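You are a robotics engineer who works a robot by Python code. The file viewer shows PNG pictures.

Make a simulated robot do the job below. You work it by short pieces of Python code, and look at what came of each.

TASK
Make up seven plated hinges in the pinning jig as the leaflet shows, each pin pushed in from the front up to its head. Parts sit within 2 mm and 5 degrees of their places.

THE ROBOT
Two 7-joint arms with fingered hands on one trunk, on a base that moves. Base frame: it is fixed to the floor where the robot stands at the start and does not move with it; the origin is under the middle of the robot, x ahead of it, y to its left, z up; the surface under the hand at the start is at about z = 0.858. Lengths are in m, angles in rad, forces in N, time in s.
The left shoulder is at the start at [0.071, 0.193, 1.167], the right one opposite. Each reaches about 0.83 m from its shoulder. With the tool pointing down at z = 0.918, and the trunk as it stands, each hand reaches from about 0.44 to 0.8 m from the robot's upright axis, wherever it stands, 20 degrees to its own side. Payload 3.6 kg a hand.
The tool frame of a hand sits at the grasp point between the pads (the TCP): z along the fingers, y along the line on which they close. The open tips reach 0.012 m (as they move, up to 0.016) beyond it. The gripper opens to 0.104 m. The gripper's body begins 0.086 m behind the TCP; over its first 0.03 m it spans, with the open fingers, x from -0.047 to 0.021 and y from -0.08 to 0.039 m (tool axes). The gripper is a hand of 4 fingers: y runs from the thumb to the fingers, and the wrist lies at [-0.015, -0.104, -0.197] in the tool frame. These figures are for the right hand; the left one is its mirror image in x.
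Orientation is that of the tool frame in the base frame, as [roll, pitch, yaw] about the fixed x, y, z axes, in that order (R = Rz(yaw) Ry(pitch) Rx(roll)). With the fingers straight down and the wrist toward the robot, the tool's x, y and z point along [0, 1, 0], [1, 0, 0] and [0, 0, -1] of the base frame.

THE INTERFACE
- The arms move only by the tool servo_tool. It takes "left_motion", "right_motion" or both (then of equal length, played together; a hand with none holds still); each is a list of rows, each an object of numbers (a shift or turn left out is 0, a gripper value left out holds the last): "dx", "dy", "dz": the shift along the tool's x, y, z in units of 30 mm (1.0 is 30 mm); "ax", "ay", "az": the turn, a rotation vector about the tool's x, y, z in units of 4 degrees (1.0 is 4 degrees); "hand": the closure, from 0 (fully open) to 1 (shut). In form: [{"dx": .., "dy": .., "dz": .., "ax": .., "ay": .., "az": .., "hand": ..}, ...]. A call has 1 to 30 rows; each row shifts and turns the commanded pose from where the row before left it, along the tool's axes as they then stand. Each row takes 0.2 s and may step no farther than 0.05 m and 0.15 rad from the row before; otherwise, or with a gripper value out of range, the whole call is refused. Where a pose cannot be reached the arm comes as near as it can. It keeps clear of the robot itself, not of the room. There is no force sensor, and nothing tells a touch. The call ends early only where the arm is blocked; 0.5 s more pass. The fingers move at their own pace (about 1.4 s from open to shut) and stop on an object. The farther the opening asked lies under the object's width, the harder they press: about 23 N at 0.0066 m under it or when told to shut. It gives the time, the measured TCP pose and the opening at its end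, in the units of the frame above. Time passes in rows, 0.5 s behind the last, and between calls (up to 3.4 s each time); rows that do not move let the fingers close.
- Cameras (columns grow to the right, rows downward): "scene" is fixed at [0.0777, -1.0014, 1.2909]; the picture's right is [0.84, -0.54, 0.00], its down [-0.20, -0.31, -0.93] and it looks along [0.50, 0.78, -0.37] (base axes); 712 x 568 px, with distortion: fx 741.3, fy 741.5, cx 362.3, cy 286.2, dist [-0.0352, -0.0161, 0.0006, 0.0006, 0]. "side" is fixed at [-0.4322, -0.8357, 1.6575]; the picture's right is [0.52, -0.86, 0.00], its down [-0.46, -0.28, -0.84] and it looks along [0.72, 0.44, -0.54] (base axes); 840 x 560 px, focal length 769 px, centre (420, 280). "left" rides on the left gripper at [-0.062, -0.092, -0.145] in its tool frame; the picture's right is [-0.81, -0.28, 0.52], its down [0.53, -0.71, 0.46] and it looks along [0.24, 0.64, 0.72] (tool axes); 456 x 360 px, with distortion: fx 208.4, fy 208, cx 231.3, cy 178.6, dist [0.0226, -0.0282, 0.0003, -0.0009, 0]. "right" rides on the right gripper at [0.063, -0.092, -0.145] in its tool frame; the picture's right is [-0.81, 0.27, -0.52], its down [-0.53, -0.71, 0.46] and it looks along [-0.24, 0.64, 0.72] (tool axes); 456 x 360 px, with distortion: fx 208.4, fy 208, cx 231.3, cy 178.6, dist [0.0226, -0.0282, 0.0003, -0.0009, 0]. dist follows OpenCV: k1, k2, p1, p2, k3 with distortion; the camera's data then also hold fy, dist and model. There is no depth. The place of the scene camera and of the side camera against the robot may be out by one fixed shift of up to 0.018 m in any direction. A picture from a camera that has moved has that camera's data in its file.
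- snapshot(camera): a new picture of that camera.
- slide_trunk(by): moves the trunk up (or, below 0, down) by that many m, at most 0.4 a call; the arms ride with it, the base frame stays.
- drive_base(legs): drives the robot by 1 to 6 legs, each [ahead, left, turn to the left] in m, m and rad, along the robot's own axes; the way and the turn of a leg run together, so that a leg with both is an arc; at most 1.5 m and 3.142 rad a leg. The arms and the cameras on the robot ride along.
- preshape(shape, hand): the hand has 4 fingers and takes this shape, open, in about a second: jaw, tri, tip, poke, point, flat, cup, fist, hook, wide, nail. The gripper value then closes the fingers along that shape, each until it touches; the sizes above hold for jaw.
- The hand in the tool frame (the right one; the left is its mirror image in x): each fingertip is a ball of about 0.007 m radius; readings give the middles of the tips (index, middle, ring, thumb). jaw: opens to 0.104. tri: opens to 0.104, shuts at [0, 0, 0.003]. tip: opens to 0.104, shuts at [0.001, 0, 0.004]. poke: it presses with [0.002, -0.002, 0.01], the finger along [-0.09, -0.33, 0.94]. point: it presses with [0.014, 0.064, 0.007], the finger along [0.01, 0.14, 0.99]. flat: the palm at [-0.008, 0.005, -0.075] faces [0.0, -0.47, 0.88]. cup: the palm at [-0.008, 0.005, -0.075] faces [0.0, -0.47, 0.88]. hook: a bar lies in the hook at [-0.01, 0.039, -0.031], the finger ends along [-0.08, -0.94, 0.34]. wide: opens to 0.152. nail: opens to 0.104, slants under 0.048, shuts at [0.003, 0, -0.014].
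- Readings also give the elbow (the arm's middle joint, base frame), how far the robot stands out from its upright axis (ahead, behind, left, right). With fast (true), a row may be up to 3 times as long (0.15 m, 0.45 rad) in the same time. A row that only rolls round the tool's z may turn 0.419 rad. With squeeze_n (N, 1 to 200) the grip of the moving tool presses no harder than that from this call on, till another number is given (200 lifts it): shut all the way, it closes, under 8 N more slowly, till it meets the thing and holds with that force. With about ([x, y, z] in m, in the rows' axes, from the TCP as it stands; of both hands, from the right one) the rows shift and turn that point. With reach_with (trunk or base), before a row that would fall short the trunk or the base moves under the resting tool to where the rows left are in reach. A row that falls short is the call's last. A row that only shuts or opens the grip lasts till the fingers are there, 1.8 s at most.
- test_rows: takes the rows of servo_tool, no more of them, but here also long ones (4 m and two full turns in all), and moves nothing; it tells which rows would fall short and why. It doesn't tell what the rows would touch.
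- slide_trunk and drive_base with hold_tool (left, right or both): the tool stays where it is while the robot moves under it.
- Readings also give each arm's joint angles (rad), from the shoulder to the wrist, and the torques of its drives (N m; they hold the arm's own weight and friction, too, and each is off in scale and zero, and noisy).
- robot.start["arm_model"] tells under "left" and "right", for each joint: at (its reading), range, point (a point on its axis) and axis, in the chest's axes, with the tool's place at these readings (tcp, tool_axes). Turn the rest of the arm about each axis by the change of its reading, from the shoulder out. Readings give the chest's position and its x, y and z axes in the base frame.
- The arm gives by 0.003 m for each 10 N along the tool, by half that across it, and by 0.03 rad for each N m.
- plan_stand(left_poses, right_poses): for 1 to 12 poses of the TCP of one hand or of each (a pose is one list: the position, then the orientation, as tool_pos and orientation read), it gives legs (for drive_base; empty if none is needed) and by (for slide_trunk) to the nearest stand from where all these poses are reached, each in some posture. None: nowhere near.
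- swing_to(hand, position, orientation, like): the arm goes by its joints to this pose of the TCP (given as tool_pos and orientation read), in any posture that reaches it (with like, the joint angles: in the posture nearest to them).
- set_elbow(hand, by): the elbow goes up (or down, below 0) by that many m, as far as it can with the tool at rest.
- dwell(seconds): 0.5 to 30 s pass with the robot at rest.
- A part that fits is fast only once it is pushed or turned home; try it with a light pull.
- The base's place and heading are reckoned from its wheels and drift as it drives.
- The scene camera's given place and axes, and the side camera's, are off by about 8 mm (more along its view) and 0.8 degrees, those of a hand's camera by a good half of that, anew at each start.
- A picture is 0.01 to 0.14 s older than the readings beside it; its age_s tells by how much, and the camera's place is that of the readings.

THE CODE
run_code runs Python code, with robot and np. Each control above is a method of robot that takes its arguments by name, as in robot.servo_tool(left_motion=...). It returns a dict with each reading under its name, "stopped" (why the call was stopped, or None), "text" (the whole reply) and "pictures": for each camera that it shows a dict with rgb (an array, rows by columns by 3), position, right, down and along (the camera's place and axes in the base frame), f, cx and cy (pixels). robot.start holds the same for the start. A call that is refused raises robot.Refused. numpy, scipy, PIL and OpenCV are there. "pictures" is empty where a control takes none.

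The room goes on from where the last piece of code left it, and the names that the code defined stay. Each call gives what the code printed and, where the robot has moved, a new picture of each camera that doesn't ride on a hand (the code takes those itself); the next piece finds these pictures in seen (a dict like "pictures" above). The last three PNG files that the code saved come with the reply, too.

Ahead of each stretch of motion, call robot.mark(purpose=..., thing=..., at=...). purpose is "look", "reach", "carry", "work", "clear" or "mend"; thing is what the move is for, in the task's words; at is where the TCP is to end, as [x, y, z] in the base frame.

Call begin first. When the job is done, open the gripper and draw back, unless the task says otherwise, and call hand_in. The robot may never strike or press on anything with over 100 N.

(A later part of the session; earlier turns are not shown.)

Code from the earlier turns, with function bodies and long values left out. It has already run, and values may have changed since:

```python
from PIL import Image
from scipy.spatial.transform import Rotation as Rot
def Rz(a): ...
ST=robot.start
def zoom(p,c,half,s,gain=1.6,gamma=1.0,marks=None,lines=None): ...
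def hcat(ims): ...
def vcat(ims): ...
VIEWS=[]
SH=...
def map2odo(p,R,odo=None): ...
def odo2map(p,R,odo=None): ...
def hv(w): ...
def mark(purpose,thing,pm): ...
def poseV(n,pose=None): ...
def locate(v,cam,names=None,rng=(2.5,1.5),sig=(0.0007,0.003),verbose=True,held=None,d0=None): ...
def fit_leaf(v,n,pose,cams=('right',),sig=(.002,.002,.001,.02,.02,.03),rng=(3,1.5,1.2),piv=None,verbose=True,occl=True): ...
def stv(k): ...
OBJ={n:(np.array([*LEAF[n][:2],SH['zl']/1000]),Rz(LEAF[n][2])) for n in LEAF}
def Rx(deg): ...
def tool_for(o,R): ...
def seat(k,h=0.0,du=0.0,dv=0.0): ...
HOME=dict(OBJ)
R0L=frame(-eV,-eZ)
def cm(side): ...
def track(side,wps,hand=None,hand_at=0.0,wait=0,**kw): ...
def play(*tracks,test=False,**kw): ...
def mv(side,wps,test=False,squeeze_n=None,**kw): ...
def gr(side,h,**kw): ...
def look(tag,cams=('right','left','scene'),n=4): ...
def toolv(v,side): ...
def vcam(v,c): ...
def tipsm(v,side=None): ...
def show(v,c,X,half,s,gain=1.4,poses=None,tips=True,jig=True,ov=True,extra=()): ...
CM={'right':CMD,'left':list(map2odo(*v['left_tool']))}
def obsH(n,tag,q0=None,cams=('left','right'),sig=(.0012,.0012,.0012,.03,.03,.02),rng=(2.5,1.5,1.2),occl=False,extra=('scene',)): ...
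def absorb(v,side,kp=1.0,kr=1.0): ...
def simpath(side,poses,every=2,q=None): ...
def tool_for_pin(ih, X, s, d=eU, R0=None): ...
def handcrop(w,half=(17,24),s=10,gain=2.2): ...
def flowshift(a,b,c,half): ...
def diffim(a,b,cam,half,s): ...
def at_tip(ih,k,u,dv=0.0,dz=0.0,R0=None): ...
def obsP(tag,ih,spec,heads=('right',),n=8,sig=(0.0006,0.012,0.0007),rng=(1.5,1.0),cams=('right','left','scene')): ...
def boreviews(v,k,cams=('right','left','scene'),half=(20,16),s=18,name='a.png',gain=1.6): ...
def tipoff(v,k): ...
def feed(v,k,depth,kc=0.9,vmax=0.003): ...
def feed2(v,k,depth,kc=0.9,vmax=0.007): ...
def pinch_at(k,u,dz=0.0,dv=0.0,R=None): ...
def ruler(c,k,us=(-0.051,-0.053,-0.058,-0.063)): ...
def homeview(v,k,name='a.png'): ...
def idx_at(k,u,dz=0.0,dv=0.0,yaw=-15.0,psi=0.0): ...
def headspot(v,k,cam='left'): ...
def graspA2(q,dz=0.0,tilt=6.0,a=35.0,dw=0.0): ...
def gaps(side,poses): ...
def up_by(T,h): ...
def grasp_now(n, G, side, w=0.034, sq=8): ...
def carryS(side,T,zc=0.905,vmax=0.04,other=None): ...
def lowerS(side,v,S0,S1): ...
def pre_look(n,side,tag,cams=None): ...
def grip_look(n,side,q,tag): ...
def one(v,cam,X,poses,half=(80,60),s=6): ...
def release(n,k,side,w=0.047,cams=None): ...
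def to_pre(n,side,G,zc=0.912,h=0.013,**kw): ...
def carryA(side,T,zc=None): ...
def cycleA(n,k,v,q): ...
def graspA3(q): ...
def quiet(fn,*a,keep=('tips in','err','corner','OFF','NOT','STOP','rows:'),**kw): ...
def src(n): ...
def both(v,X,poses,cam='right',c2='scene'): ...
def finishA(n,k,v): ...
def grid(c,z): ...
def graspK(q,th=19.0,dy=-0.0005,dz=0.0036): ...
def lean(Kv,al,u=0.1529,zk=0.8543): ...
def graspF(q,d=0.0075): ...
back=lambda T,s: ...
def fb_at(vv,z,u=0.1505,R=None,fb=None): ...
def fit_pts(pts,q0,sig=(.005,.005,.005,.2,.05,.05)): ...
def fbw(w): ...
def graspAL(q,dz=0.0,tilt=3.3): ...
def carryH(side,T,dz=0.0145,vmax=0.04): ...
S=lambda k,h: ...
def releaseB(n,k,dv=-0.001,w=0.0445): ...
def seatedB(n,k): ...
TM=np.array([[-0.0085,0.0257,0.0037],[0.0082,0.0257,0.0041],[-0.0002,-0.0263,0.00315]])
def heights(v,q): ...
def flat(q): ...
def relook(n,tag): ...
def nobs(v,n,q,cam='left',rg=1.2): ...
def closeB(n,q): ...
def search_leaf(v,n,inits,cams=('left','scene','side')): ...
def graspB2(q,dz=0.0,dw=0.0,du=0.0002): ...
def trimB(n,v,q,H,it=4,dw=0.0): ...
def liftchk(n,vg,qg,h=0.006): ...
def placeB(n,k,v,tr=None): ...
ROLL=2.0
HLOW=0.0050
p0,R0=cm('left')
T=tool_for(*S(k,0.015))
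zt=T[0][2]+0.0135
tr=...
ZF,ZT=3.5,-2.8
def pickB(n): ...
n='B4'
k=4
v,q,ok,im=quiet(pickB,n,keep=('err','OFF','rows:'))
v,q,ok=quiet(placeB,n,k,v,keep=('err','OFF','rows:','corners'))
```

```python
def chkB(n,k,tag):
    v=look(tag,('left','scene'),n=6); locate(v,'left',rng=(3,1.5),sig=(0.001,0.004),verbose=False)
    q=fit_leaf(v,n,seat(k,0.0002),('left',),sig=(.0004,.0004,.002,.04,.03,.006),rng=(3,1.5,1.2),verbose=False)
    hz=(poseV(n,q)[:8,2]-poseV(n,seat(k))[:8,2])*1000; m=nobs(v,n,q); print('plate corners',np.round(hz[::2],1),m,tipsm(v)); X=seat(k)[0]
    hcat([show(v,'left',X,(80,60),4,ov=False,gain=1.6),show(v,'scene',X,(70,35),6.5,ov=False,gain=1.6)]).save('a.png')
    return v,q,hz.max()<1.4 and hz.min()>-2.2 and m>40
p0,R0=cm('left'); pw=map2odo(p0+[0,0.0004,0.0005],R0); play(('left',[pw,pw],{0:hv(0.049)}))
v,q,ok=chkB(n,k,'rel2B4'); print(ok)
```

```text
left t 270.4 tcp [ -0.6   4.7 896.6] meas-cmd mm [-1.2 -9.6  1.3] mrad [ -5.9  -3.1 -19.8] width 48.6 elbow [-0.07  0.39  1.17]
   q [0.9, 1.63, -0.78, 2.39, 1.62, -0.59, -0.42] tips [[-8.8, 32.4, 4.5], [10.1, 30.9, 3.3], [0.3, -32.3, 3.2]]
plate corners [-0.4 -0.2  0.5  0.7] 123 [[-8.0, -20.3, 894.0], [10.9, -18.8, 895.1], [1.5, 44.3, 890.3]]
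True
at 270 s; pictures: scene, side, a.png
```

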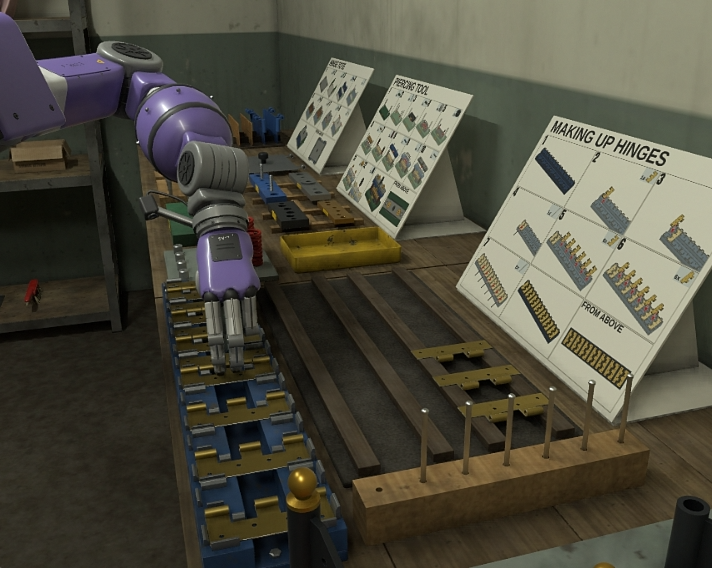

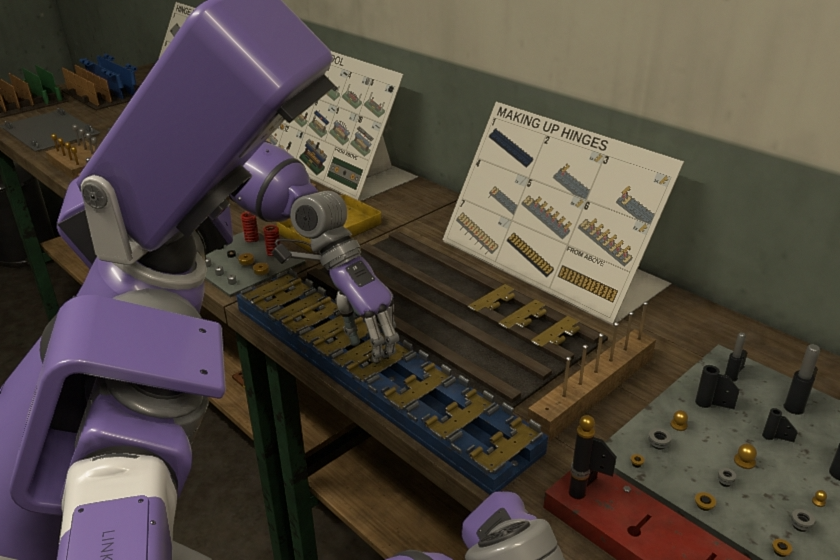

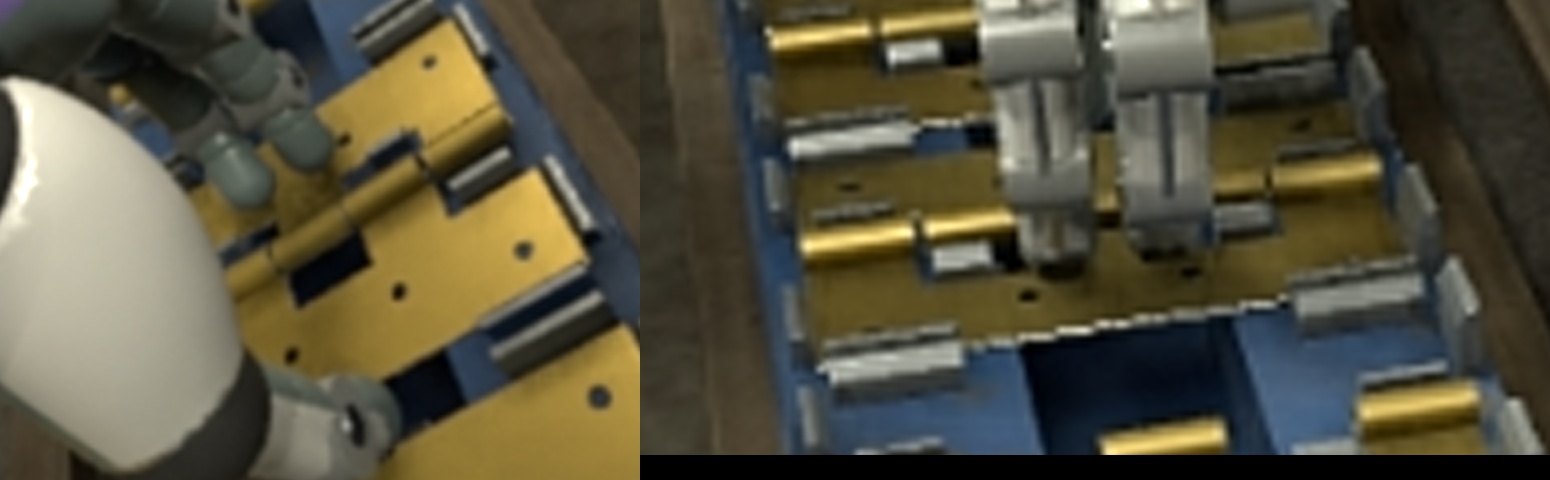

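```python
seatedB(n,k)
def pickB(n):
    G=graspB2(OBJ[n]); p0,R0=cm('left'); mark('reach','two-knuckle leaf',G[0]); dr=(G[0]-p0)[:2]; dr/=np.linalg.norm(dr)
    first=map2odo(p0+[0,-0.0012,0.0008],R0); keep=[x.copy() for x in CM['left']]; CM['left'][0],CM['left'][1]=first
    tr=track('left',[(p0+[0,-0.002,0.016],R0),(np.r_[p0[:2]+0.02*dr,0.920],R0),(np.r_[G[0][:2]-0.03*dr,0.905],G[1]),up_by(G,0.024),up_by(G,0.011)],vmax=0.045,blend=0.006,acc=0.014,vstart=0.004,vend=0.005)
    CM['left'][0],CM['left'][1]=keep; tr=('left',[first]+tr[1],{0:hv(0.0445)})
    g=gaps('left',tr[1]); r=play(tr,test=True); assert 'every row' in r['text'] and min(g.values())>15,g
    play(tr); v,q=pre_look(n,'left','pre'+n); print('err pre',np.round(v['left_d']*1000,1),'width',ST['left_grip_width'],ST['left_joint torques'])
    assert np.abs(v['left_d'][:3]).max()<0.005
    absorb(v,'left',0.9,[.6,.4,.6]); OBJ[n]=flat(q); G=graspB2(OBJ[n],dz=-0.0007)
    mv('left',[up_by(G,0.008),G],vmax=0.0045,vstart=0.004,vend=0.003,blend=0.001)
    for i in range(3):
        v,q,H=relook(n,'at'+n); lag=v['left_d'][2]*1000; print('err lag %.2f'%lag,ST['left_joint torques'])
        ex=H[:2,0].mean(); ef=H[:2,2].mean()-H[2,2]-(ZF-ZT); ey=(H[:2,1].mean()+H[2,1])/2-16.8
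        if (H[2,2]<-2.15 or (lag>1.4 and H[2,2]<-1.7)) and abs(ex)<1.0 and abs(ef)<0.8 and abs(ey)<1.8: break
        p0,R0=cm('left'); d=-0.9*np.array([ex if abs(ex)>0.6 else 0,ey if abs(ey)>1.0 else 0,max(H[2,2]+2.6,0)])/1000
        play(('left',[map2odo(p0+d,Rx(np.degrees(ef/52)*0.7 if abs(ef)>0.5 else 0)@R0)],{}))
    else: print('TRIM OFF'); return v,q,False,show(v,'left',q[0]+[0,0.018,0],(80,60),4,poses={n:q},gain=1.6)
    gr('left',hv(0.034),squeeze_n=8)
    vg,qg=grip_look(n,'left',q,'grip'+n); H=heights(vg,qg); print('err grip',np.round(H,1).tolist(),round(ST['left_grip_width']*1000,1),nobs(vg,n,qg))
    if not(0.0352<ST['left_grip_width']<0.041 and nobs(vg,n,qg)>70 and H[2,2]<-1.8): print('GRIP OFF'); return vg,qg,False,show(vg,'left',qg[0]+[0,0.018,0],(80,60),4,poses={n:qg},gain=1.6)
    return liftchk(n,vg,qg,0.005)
n='B5'; k=5
v,q,ok,im=quiet(pickB,n,keep=('err','OFF','rows:')); print(ok)
vs=look('jig4',('scene',),n=5); vcat([im,show(vs,'scene',np.array([0,0.1,0.888]),(80,60),6,ov=False,gain=1.6)]).save('a.png')
```

```text
12 rows: every row is in reach
err pre [ 0.1  1.5  1.8 -1.4  2.5 -4.8] width 0.0444 [15.28, 5.99, 6.51, 3.58, 0.59, 0.37, 0.09]
err atB5 fingers z [5.   4.59] thumb z -1.52 x 0.85 thumb x 0.89 y 15.79
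err lag 1.99 [14.17, 4.67, 4.93, 3.17, 0.25, 0.28, 0.07]
err atB5 fingers z [4.56 4.17] thumb z -1.97 x -0.28 thumb x -0.18 y 16.46
err lag 2.52 [13.88, 4.8, 4.97, 2.56, 0.29, -0.05, 0.02]
err grip [[-6.2, -7.7, 4.2], [10.5, -7.6, 3.7], [1.6, 43.9, -2.7]] 35.8 129
err lift [[-5.8, -8.2, 4.5], [10.9, -8.4, 4.0], [2.8, 43.4, -1.9]] 37.0 139 drift [-0.53 -0.62  0.35]
True
at 277 s; pictures: scene, side, a.png
```

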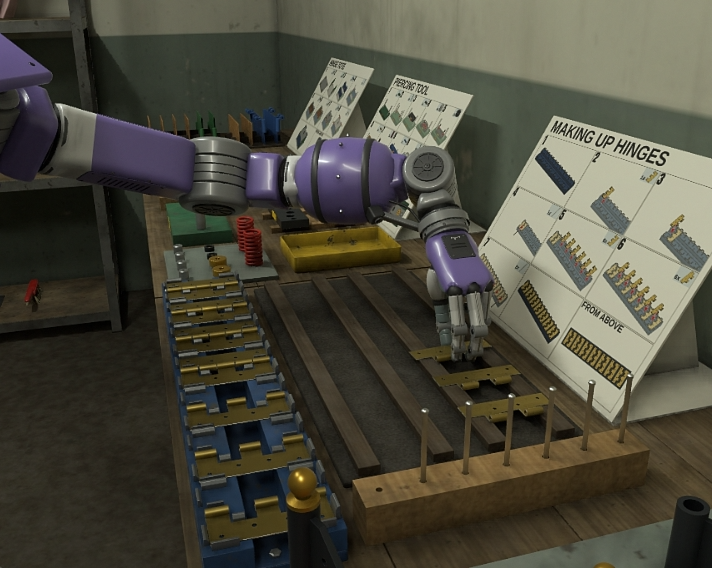

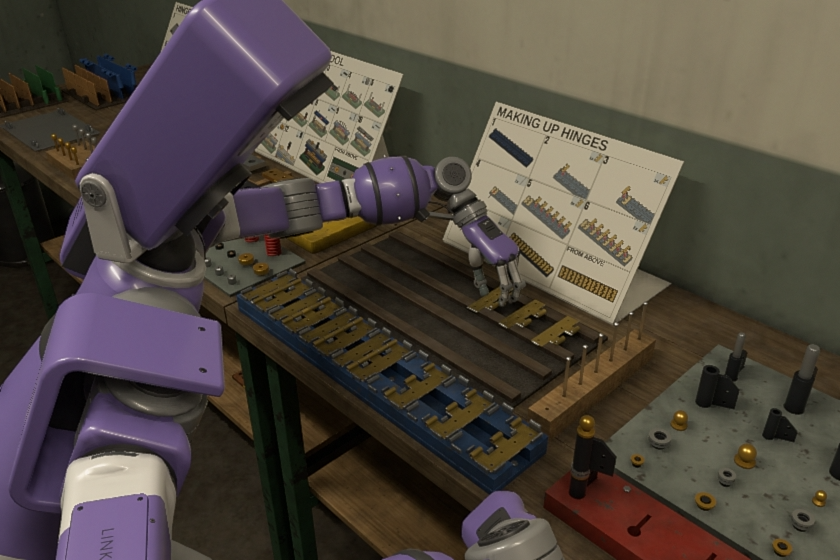

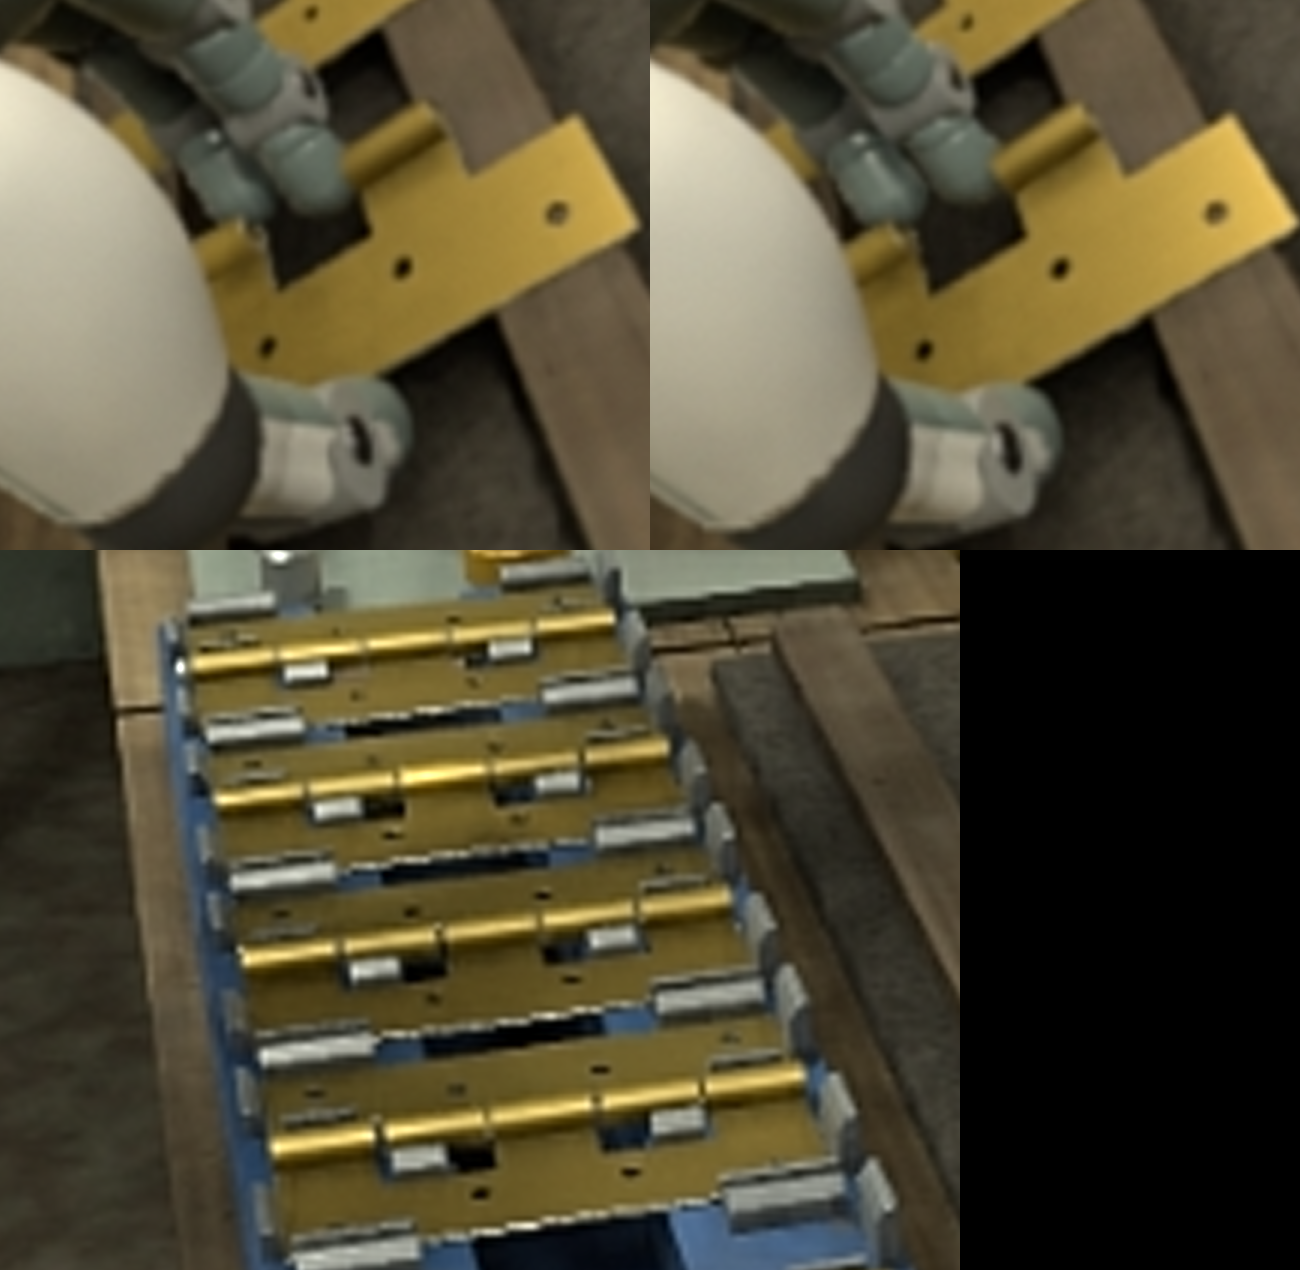

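```python
v,q=obsH(n,'lift2'+n,cams=('left',),sig=(.0007,.0007,.0007,.02,.015,.02),rng=(3,1.5,1.2),extra=()); H=heights(v,q)
print(n,k,np.round(H,1),ST['left_grip_width'],nobs(v,n,q), q[0], np.degrees(Rot.from_matrix(q[1]).as_rotvec()))
hcat([show(v,'left',q[0]+[0,0.015,0],(80,60),5,ov=False,gain=1.6),show(v,'left',q[0]+[0,0.015,0],(80,60),5,poses={n:q},gain=1.6)]).save('a.png')
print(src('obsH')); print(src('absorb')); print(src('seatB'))
Image.fromarray(robot.snapshot(camera='scene')['pictures']['scene']['rgb']).save('b.png')
```

```text
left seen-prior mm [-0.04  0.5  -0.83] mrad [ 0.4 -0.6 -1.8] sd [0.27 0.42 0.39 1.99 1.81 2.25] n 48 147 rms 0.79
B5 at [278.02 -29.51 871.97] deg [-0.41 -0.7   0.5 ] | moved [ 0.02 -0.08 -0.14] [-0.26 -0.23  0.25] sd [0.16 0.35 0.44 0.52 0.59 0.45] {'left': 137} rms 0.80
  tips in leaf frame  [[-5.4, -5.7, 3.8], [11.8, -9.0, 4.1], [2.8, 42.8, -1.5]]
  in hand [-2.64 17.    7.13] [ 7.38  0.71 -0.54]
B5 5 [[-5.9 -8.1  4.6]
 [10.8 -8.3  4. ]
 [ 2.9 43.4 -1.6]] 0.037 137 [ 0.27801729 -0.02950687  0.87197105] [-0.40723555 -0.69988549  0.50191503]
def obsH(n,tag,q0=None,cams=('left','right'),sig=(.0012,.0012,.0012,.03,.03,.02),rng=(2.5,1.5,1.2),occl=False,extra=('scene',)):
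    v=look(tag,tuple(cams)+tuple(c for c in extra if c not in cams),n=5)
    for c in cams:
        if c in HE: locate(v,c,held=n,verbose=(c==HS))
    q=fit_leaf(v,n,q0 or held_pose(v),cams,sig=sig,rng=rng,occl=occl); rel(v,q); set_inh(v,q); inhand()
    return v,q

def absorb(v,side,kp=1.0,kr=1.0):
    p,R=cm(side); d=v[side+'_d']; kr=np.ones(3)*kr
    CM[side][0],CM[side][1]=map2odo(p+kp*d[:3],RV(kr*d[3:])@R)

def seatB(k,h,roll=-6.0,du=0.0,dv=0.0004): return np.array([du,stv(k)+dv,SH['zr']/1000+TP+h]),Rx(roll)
at 277 s; pictures: a.png, b.png
```

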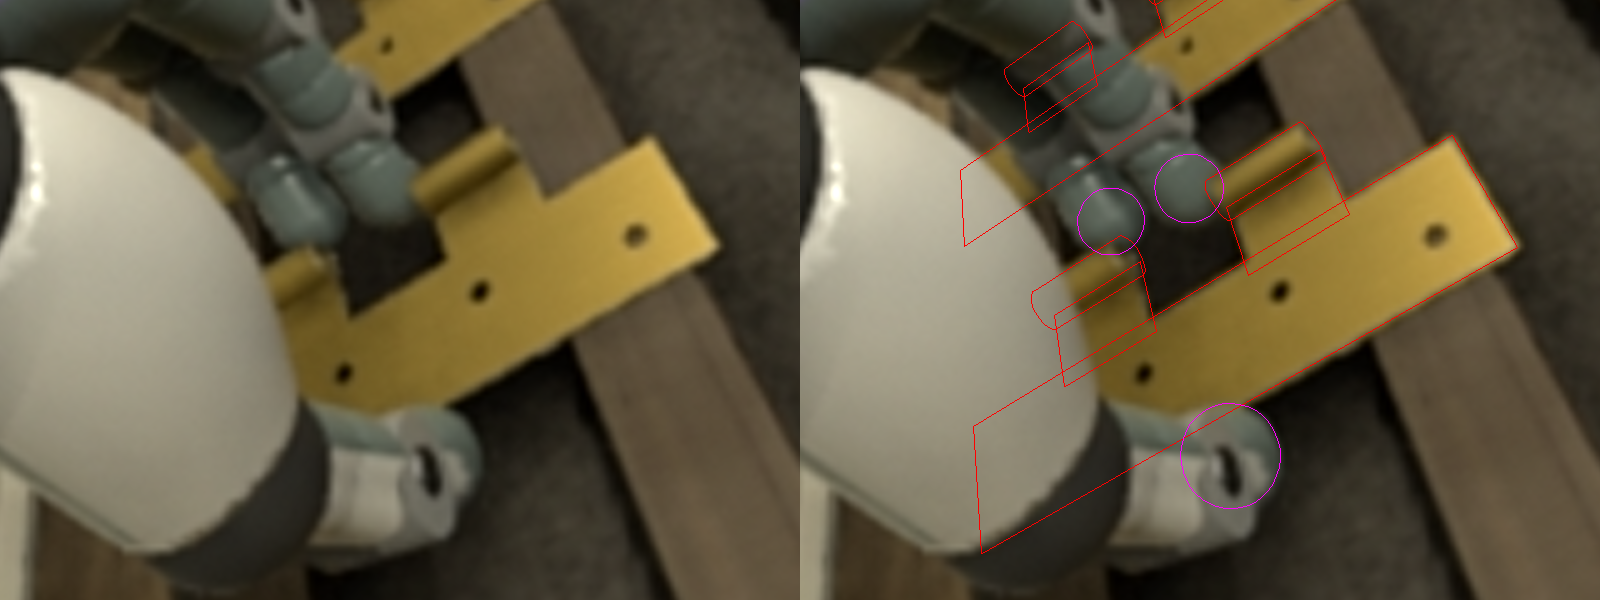

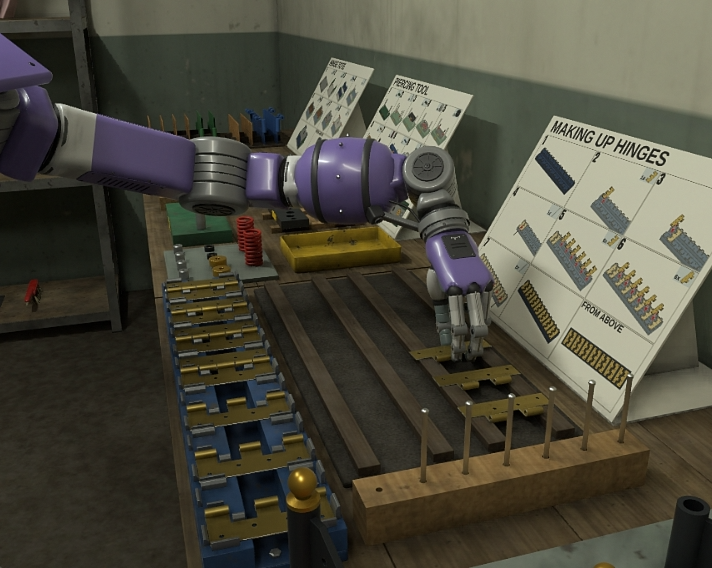

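```python
print([t for t in VIEWS if 'B4' in t or 'B3' in t or 'B2' in t])
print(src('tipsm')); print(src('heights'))
for t in VIEWS:
    if any(t.startswith(p) for p in ('lowB','relB','chk','free','gripB','liftB')):
        try: print(t,tipsm(VIEWS[t]), VIEWS[t].get('st',{}).get('left_grip_width') if isinstance(VIEWS[t].get('st',None),dict) else list(VIEWS[t].keys()))
        except Exception as e: print(t,'err',e)
print([round(stv(i)*1000,1) for i in range(1,8)], SH)
```

```text
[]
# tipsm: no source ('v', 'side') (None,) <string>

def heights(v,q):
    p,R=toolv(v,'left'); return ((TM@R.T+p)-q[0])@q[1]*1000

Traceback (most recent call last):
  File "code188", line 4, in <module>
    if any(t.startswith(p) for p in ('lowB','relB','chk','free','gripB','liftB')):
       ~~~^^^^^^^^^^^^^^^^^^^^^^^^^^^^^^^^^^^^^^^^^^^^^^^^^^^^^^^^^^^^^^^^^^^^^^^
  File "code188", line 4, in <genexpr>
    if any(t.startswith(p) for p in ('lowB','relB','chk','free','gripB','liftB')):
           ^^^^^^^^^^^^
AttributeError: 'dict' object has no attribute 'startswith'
at 277 s; pictures: none, as the robot has not moved
```

```python
print(len(VIEWS), list(VIEWS[-1].keys()))
for x in VIEWS:
    t=x.get('tag','')
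    if 'B2' in t or 'B3' in t or 'B4' in t or 'B5' in t or t.startswith('chk') or t.startswith('free'):
        try: print(t,tipsm(x), {k_:round(val,4) for k_,val in x.items() if isinstance(val,float)})
        except Exception as e: print(t,'err',e)
print([round(stv(i)*1000,1) for i in range(1,8)], SH)
```

```text
165 ['tag', 'stand', 'cmd', 'cmds', 'st', 'left', 'left_tool', 'left_cam', 'left_d']
chkPin1 [[24.5, 253.9, 925.1], [41.9, 254.4, 925.6], [34.2, 315.1, 910.8]] {}
chk2Pin1 [[24.6, 253.6, 925.2], [42.0, 254.2, 925.7], [34.4, 314.8, 910.8]] {}
preB2 [[271.0, 171.2, 884.6], [289.4, 171.1, 884.9], [280.1, 236.0, 879.2]] {}
atB2 [[272.2, 172.0, 874.0], [290.0, 173.2, 874.1], [282.3, 233.7, 868.7]] {}
gripB2 [[271.8, 178.4, 872.3], [287.8, 178.3, 872.2], [280.2, 229.7, 867.4]] {}
hovB2 [[-8.7, 164.2, 903.8], [9.3, 166.0, 904.8], [-0.3, 216.6, 900.2]] {}
midB2 [[-9.9, 164.7, 895.3], [8.1, 166.2, 896.2], [-0.1, 216.1, 892.6]] {}
lowB2 [[-10.0, 165.8, 892.5], [8.1, 167.3, 893.2], [-0.2, 217.2, 890.3]] {}
relB2 [[-11.2, 162.3, 892.2], [7.3, 161.9, 893.9], [-0.7, 218.7, 889.7]] {}
preB3 [[272.1, 101.4, 881.5], [290.3, 101.6, 881.5], [281.0, 163.5, 876.4]] {}
gripB3 [[271.8, 106.9, 874.0], [287.7, 106.8, 873.1], [280.1, 158.0, 869.1]] {}
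hovB3 [[-9.6, 80.0, 902.2], [8.6, 79.8, 902.4], [1.2, 128.5, 899.1]] {}
midB3 [[-8.7, 79.7, 898.9], [9.5, 79.5, 899.2], [2.1, 128.2, 895.8]] {}
lowB3 [[-9.9, 78.6, 894.4], [8.3, 78.4, 894.7], [0.8, 127.1, 891.4]] {}
relB3 [[-10.0, 73.9, 894.8], [8.0, 73.1, 895.6], [-0.0, 131.6, 890.6]] {}
dropB3 [[-10.0, 73.9, 894.9], [8.0, 73.1, 895.7], [-0.0, 131.6, 890.7]] {}
preB3m [[212.5, 124.8, 887.7], [222.8, 139.8, 887.9], [161.5, 167.8, 879.9]] {}
atB3m [[205.7, 130.8, 871.8], [214.9, 145.7, 872.2], [159.7, 170.5, 865.7]] {}
gripB3m [[200.5, 132.9, 873.5], [210.2, 146.7, 872.8], [160.9, 168.2, 868.0]] {}
liftB3m [[198.1, 133.7, 880.1], [207.2, 146.9, 880.7], [165.2, 164.4, 876.7]] {}
reB3 [[205.3, 129.9, 881.6], [214.0, 142.4, 882.7], [157.6, 169.3, 875.2]] {}
atB3m2 [[204.3, 130.9, 872.6], [211.9, 144.3, 874.3], [154.1, 168.1, 867.6]] {}
gripB3 [[200.3, 132.1, 872.6], [208.1, 147.3, 873.0], [159.1, 164.8, 867.5]] {}
liftB3 [[194.0, 135.3, 877.5], [203.1, 150.8, 878.7], [167.6, 158.9, 876.4]] {}
rolledB3 [[194.0, 135.3, 877.5], [203.1, 150.7, 878.7], [167.7, 158.9, 876.3]] {}
settleB3 [[206.9, 128.5, 878.2], [214.7, 144.4, 877.8], [152.6, 168.7, 871.9]] {}
atB3m3 [[202.8, 130.1, 873.7], [211.0, 146.1, 873.3], [153.0, 164.4, 865.5]] {}
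trimB3 [[203.0, 130.0, 873.6], [212.0, 145.4, 872.7], [153.1, 164.4, 865.5]] {}
trimB3 [[203.0, 130.5, 873.9], [212.0, 146.0, 873.0], [153.2, 164.9, 865.7]] {}
trimB3 [[203.0, 130.4, 873.8], [212.1, 145.9, 872.9], [152.8, 165.0, 866.6]] {}
trimB3 [[202.5, 129.6, 874.1], [211.6, 145.1, 873.2], [152.9, 165.0, 866.8]] {}
atB3m4 [[201.9, 130.4, 874.1], [210.9, 145.9, 873.2], [149.9, 166.8, 866.3]] {}
atB3m5 [[200.6, 131.1, 872.9], [208.1, 146.2, 873.8], [151.2, 165.4, 866.6]] {}
gripB3 [[198.8, 133.1, 872.9], [206.7, 147.9, 872.8], [156.4, 163.3, 866.7]] {}
liftB3 [[197.6, 133.8, 878.4], [205.0, 149.3, 878.5], [155.9, 163.5, 872.3]] {}
hovB3 [[-10.0, 76.6, 904.1], [7.2, 76.6, 904.3], [-0.8, 128.0, 899.7]] {}
midB3 [[-7.6, 77.7, 898.6], [9.6, 77.7, 898.8], [1.7, 129.2, 895.2]] {}
lowB3 [[-8.5, 78.0, 893.0], [8.8, 78.0, 893.0], [0.8, 129.5, 890.0]] {}
relB3 [[-9.7, 73.2, 894.3], [8.3, 73.7, 893.7], [1.1, 130.5, 890.4]] {}
preB4 [[274.0, 31.7, 886.2], [291.4, 32.9, 885.0], [281.6, 92.2, 878.3]] {}
atB4 [[273.4, 29.4, 875.0], [290.8, 30.6, 873.8], [281.0, 89.9, 867.1]] {}
atB4 [[273.2, 29.2, 874.7], [290.6, 30.4, 873.5], [280.8, 89.7, 866.9]] {}
atB4 [[273.3, 29.2, 874.2], [290.7, 30.5, 873.0], [280.9, 89.8, 866.4]] {}
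gripB4 [[271.5, 35.1, 871.7], [289.7, 35.1, 871.4], [281.3, 87.6, 866.2]] {}
liftB4 [[270.7, 34.7, 875.5], [289.9, 33.8, 875.9], [280.7, 85.1, 870.0]] {}
hovB4 [[-11.0, -9.6, 901.3], [6.9, -9.7, 902.0], [0.4, 41.7, 897.7]] {}
midB4 [[-9.4, -9.9, 897.1], [9.6, -9.5, 898.2], [1.6, 41.6, 894.0]] {}
lowB4 [[-9.1, -9.4, 893.0], [9.9, -9.0, 894.1], [2.0, 42.1, 889.9]] {}
relB4 [[-8.1, -15.0, 893.7], [9.7, -15.3, 893.4], [0.9, 43.4, 889.7]] {}
rel2B4 [[-8.0, -20.3, 894.0], [10.9, -18.8, 895.1], [1.5, 44.3, 890.3]] {}
preB5 [[271.8, -40.1, 886.7], [290.3, -40.2, 885.5], [280.9, 18.8, 878.7]] {}
atB5 [[272.6, -42.5, 875.2], [291.1, -42.6, 874.1], [281.5, 16.5, 867.3]] {}
atB5 [[271.5, -41.8, 874.7], [290.0, -41.9, 873.6], [282.0, 15.3, 867.2]] {}
gripB5 [[273.3, -32.0, 872.8], [288.4, -38.8, 872.8], [280.8, 12.9, 866.7]] {}
liftB5 [[272.6, -35.3, 875.7], [289.8, -38.4, 876.4], [280.5, 13.3, 870.2]] {}
lift2B5 [[272.6, -35.2, 875.7], [289.8, -38.4, 876.3], [280.5, 13.3, 870.2]] {}
[261.7, 174.5, 87.2, 0.0, -87.2, -174.5, -261.7] {'pitch': 87.23330282995941, 'zr': 883.8569804739797, 'gap': 18.06129025818401, 'hw': 57.93746104145, 'hl': 308.40639292481814, 'dep': 21.0, 'tt': 3.4664058798190185, 'th': 7.25164388047896, 'tb': 12.380048344046788, 'cw': 1.5, 'chh': 3.0, 'vo': 37.656761070324414, 'vi': 12.58315034593606, 'ue': 51.5825961123628, 'o0': 28.128165699839464, 'o1': 49.79884984100639, 'i0': 34.18668249216186, 'i1': 47.718958845147064, 'a0': 19.888939852921297, 'a1': 29.349491792763473, 'e0': 16.11735678052672, 'e1': 33.81762480740877, 'L': 51.11092399858125, 'wo': 37.09567457225124, 'wi': 12.820419638383385, 't': 0.10613105415583768, 'R': 4.134672444074677, 'zk': 2.8251187767699615, 'k1': 10.061356179150375, 'k2': 9.784414283178043, 'k3': 30.055168038356747, 'k4': 31.33916102956746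, 'hu0': 41.09041473639417, 'hu1': 14.060669088948378, 'hw0': 27.89777735253321, 'hw1': 22.017290657725095, 'zl': 869.1439277361764}
at 277 s; pictures: none, as the robot has not moved
```

```python
s=src('placeB').replace("dv=float(np.clip(-0.0004-0.7*e[1]/1000,-0.0015,0.0)),w=0.045","dv=float(np.clip(-0.7*e[1]/1000,-0.0012,0.0005)),w=0.047")
assert 'w=0.047' in s
import linecache
linecache.cache['placeB_v2']=(len(s),None,s.splitlines(True),'placeB_v2'); exec(compile(s,'placeB_v2','exec'),globals())
ROLL=2.5
absorb(v,'left',0.8,[.2,.2,.5])
v,q,ok=quiet(placeB,n,k,v,keep=('err','OFF','rows:','corners')); print(ok)
```

```text
12 rows: every row is in reach
err hov [ 0.13 -2.35 -2.4 ] [2.6 0.1 0.4] width 34.2 obs 0 z [ 4.6  4.  -1.6]
HOVER OFF
False
at 280 s; pictures: scene, side, a.png
```

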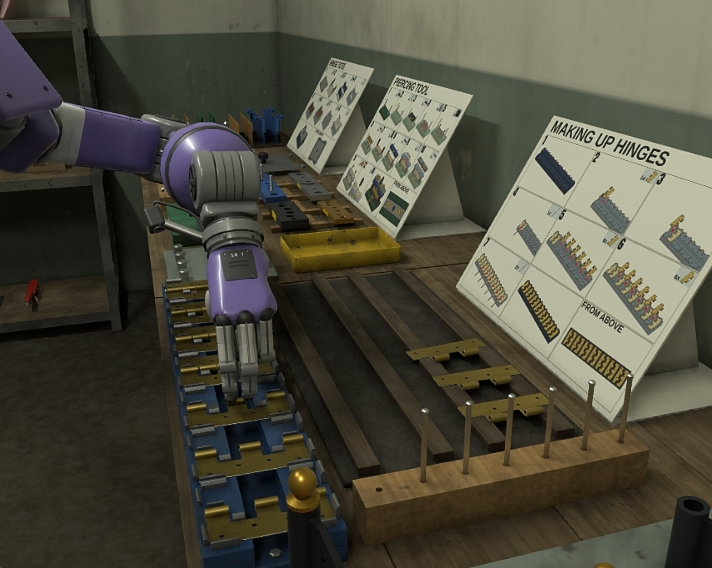

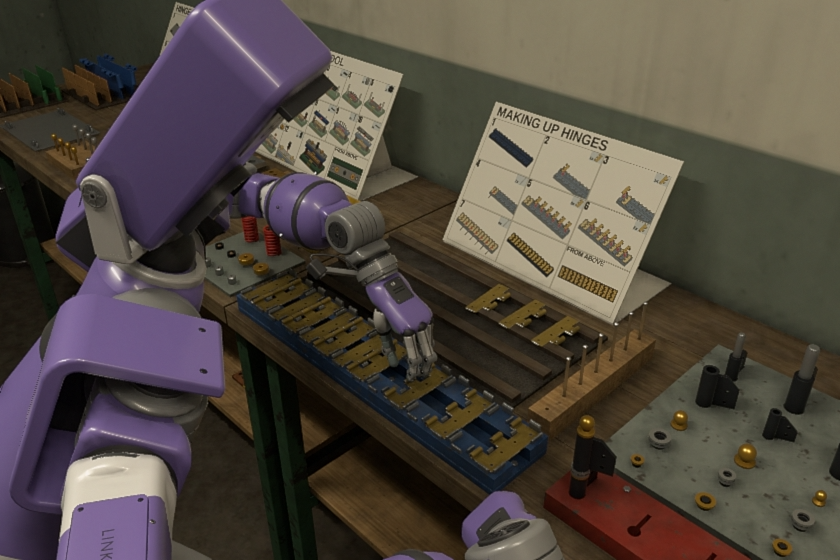

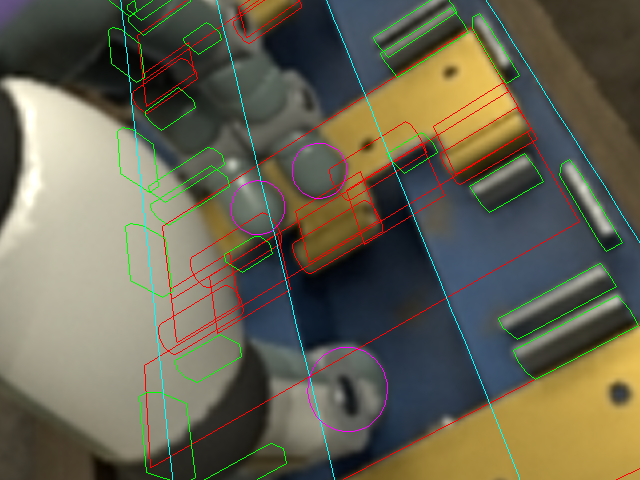

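```python
v=look('fallB5',('left','scene','side'),n=5); locate(v,'left',rng=(4,2,1.5),sig=(0.003,0.006))
inits=[(HOME['B5'][0]+[dx,dy,0],Rz(a)) for dx in (-0.01,0,0.01) for dy in (-0.006,0.006) for a in (-10,0,10)]
q=search_leaf(v,'B5',inits,cams=('scene','side'))
q=fit_leaf(v,'B5',flat(q),('scene','side'),sig=(.003,.003,.00005,.0005,.0005,.05),rng=(3,2,1.2),occl=False)
hcat([show(v,c,q[0],(70,45),6,poses={'B5':q},gain=1.6) for c in ('scene','side')]).save('a.png')
hcat([show(v,c,q[0],(70,45),6,ov=False,gain=1.6) for c in ('scene','side')]).save('b.png')
```

```text
left seen-prior mm [ 0.03 -2.46 -2.6 ] mrad [ 2.  -0.2  8.8] sd [0.06 0.07 0.16 1.1  0.82 0.56] n 370 530 rms 1.18
obs 182 [277.5 -24.8 868.9] [0.  0.  5.2]
B5 at [277.14 -25.28 869.14] deg [0.   0.   5.21] | moved [-0.38 -0.46 -0.  ] [0.   0.   0.01] sd [0.24 0.2  0.05 0.03 0.03 0.35] {'scene': 114, 'side': 65} rms 0.94
at 280 s; pictures: a.png, b.png
```

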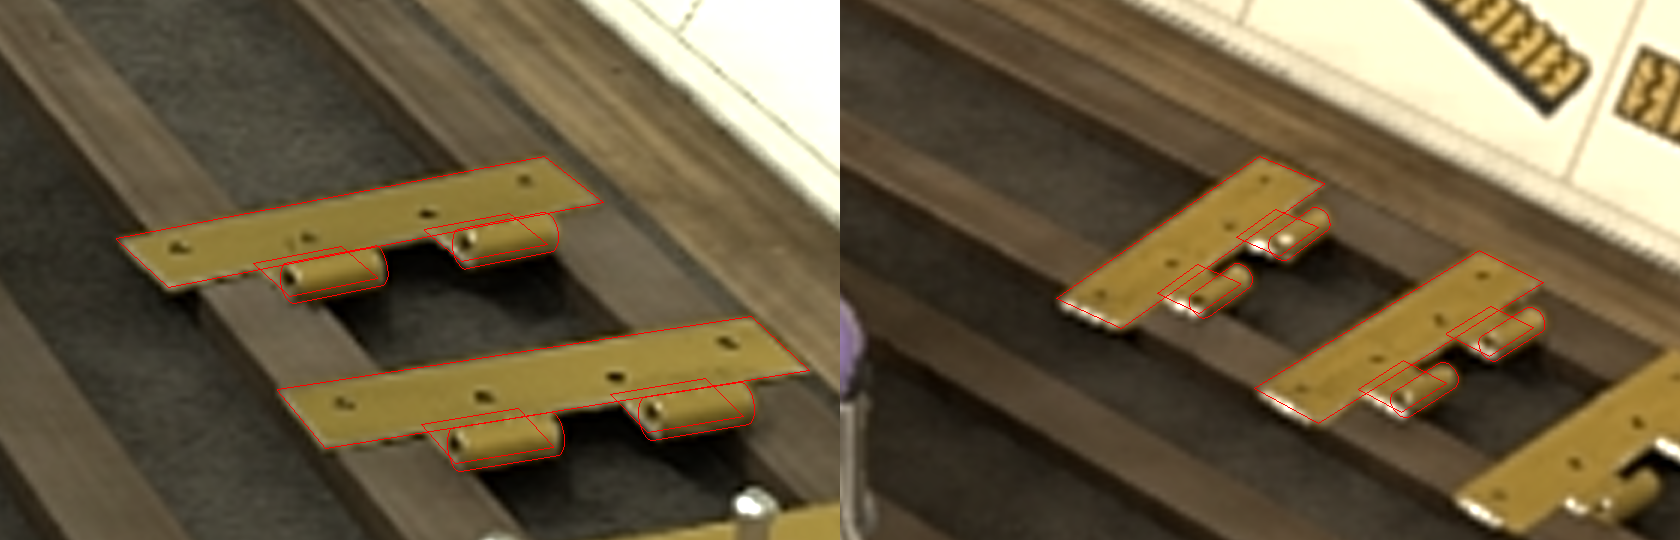

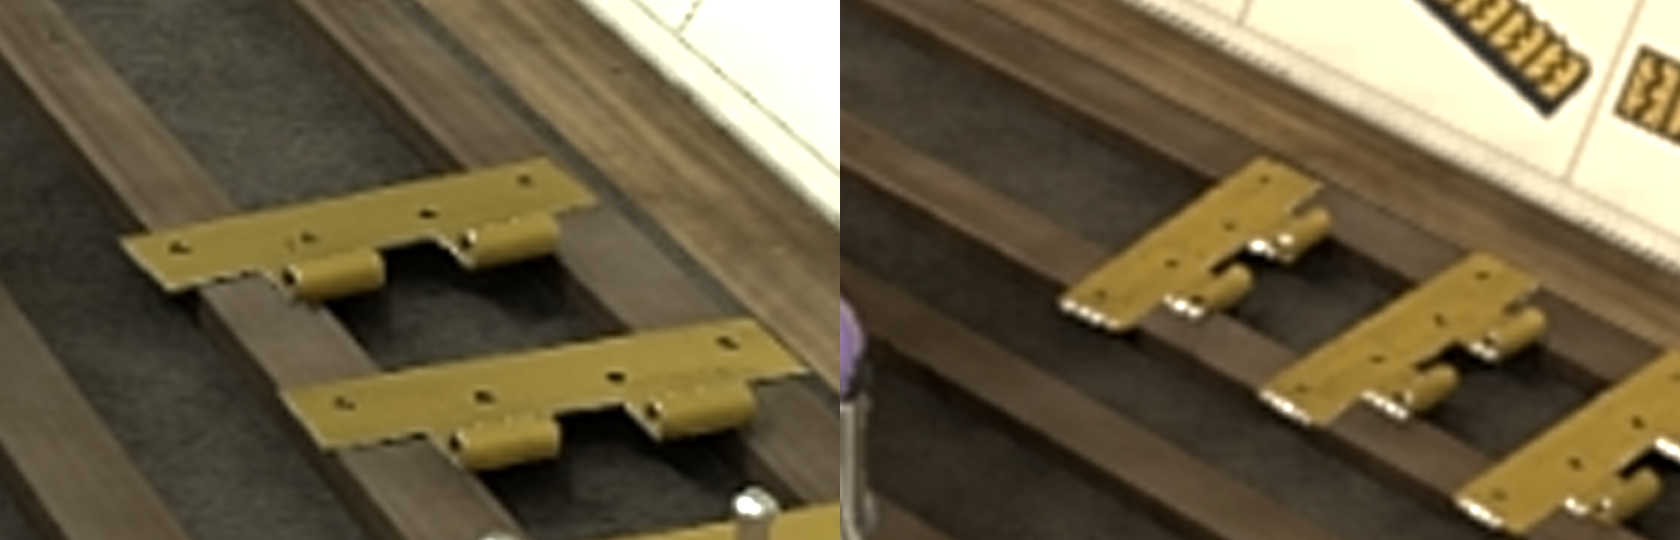

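```python
OBJ['B5']=flat(q); q5=OBJ['B5']
ims=[]
def lastv(t): return [x for x in VIEWS if x['tag']==t][-1]
for nn,tags in (('B2',['atB2','gripB2','hovB2']),('B4',['atB4','gripB4','liftB4','hovB4','lowB4']),('B5',['preB5','atB5','gripB5','liftB5'])):
    for t in tags:
        x=lastv(t); p,R=toolv(x,'left')
        q0=HOME[nn] if t[:2] in('at','pr') else (p+R@np.array([0,0.017,0.0071]),R@R0L.T@Rx(7.4))
        qq=fit_leaf(x,nn,q0,('left',),sig=(.002,.002,.0003 if t[:2] in('at','pr') else .0007,.01,.01,.03),rng=(4,2.5,1.2),verbose=False,occl=False)
        H=heights(x,qq); print(t,np.round(qq[0]*1000,1),np.round(np.degrees(Rot.from_matrix(qq[1]).as_euler('xyz')),1),np.round(H,1).tolist(),nobs(x,nn,qq))
        c0=vcam(x,'left').proj(p+R@np.array([0,0.012,0.004])); ims.append(zoom(x['left'],c0,(45,40),4.4,1.7))
vcat([hcat(ims[i:i+4]) for i in range(0,12,4)]).save('a.png')
print(TM)
```

```text
atB2 [280.9 186.9 869.1] [ 0.1 -0.2  0. ] [[-8.1, -9.4, 5.0], [8.6, -9.6, 4.5], [0.5, 42.3, -0.1]] 139
gripB2 [280.5 187.6 869.1] [0.7 0.1 0.4] [[-8.7, -8.6, 3.6], [8.0, -8.8, 3.1], [0.0, 43.0, -2.1]] 132
hovB2 [  0.6 174.2 901. ] [1.8 0.  0.5] [[-9.4, -9.4, 3.4], [7.3, -9.8, 3.0], [0.1, 42.1, -2.2]] 91
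atB4 [280.8  42.6 868.8] [ 0.5 -0.1  0. ] [[-7.8, -9.4, 4.4], [8.9, -9.4, 3.9], [0.3, 42.2, -2.3]] 141
gripB4 [281.1  43.5 867.6] [-0.1  0.2  1. ] [[-8.3, -9.9, 4.5], [8.4, -10.2, 4.1], [0.8, 41.6, -1.6]] 130
liftB4 [280.4  43.2 871.7] [-0.5  0.3  0.9] [[-8.4, -10.0, 4.2], [8.3, -10.3, 3.9], [0.7, 41.6, -1.5]] 134
hovB4 [ -1.2  -0.3 898.1] [ 1.7 -0.5 -0.4] [[-8.3, -10.8, 4.1], [8.4, -11.0, 3.7], [0.4, 40.8, -1.6]] 111
lowB4 [  0.2   0.1 890.2] [ 2.2 -0.2  0.1] [[-7.8, -10.9, 3.7], [8.9, -11.1, 3.3], [0.9, 40.7, -1.8]] 125
preB5 [280.8 -29.5 868.9] [ 0.4  0.1 -0.1] [[-8.2, -7.4, 16.8], [8.5, -7.5, 16.4], [0.2, 44.1, 9.9]] 138
atB5 [280.8 -29.5 868.9] [ 0.4 -0.1  0.1] [[-8.7, -9.2, 4.9], [8.0, -9.3, 4.5], [-0.2, 42.3, -2.0]] 136
gripB5 [278.9 -31.4 868.3] [-0.3 -0.1 -0.5] [[-6.4, -7.1, 4.7], [10.3, -7.0, 4.2], [1.5, 44.6, -1.7]] 130
liftB5 [277.9 -29.6 871.9] [-0.4 -0.4  0.3] [[-5.8, -8.1, 4.6], [10.9, -8.2, 4.2], [2.8, 43.5, -1.5]] 140
[[-0.0085   0.0257   0.0037 ]
 [ 0.0082   0.0257   0.0041 ]
 [-0.0002  -0.0263   0.00315]]
at 280 s; pictures: a.png
```

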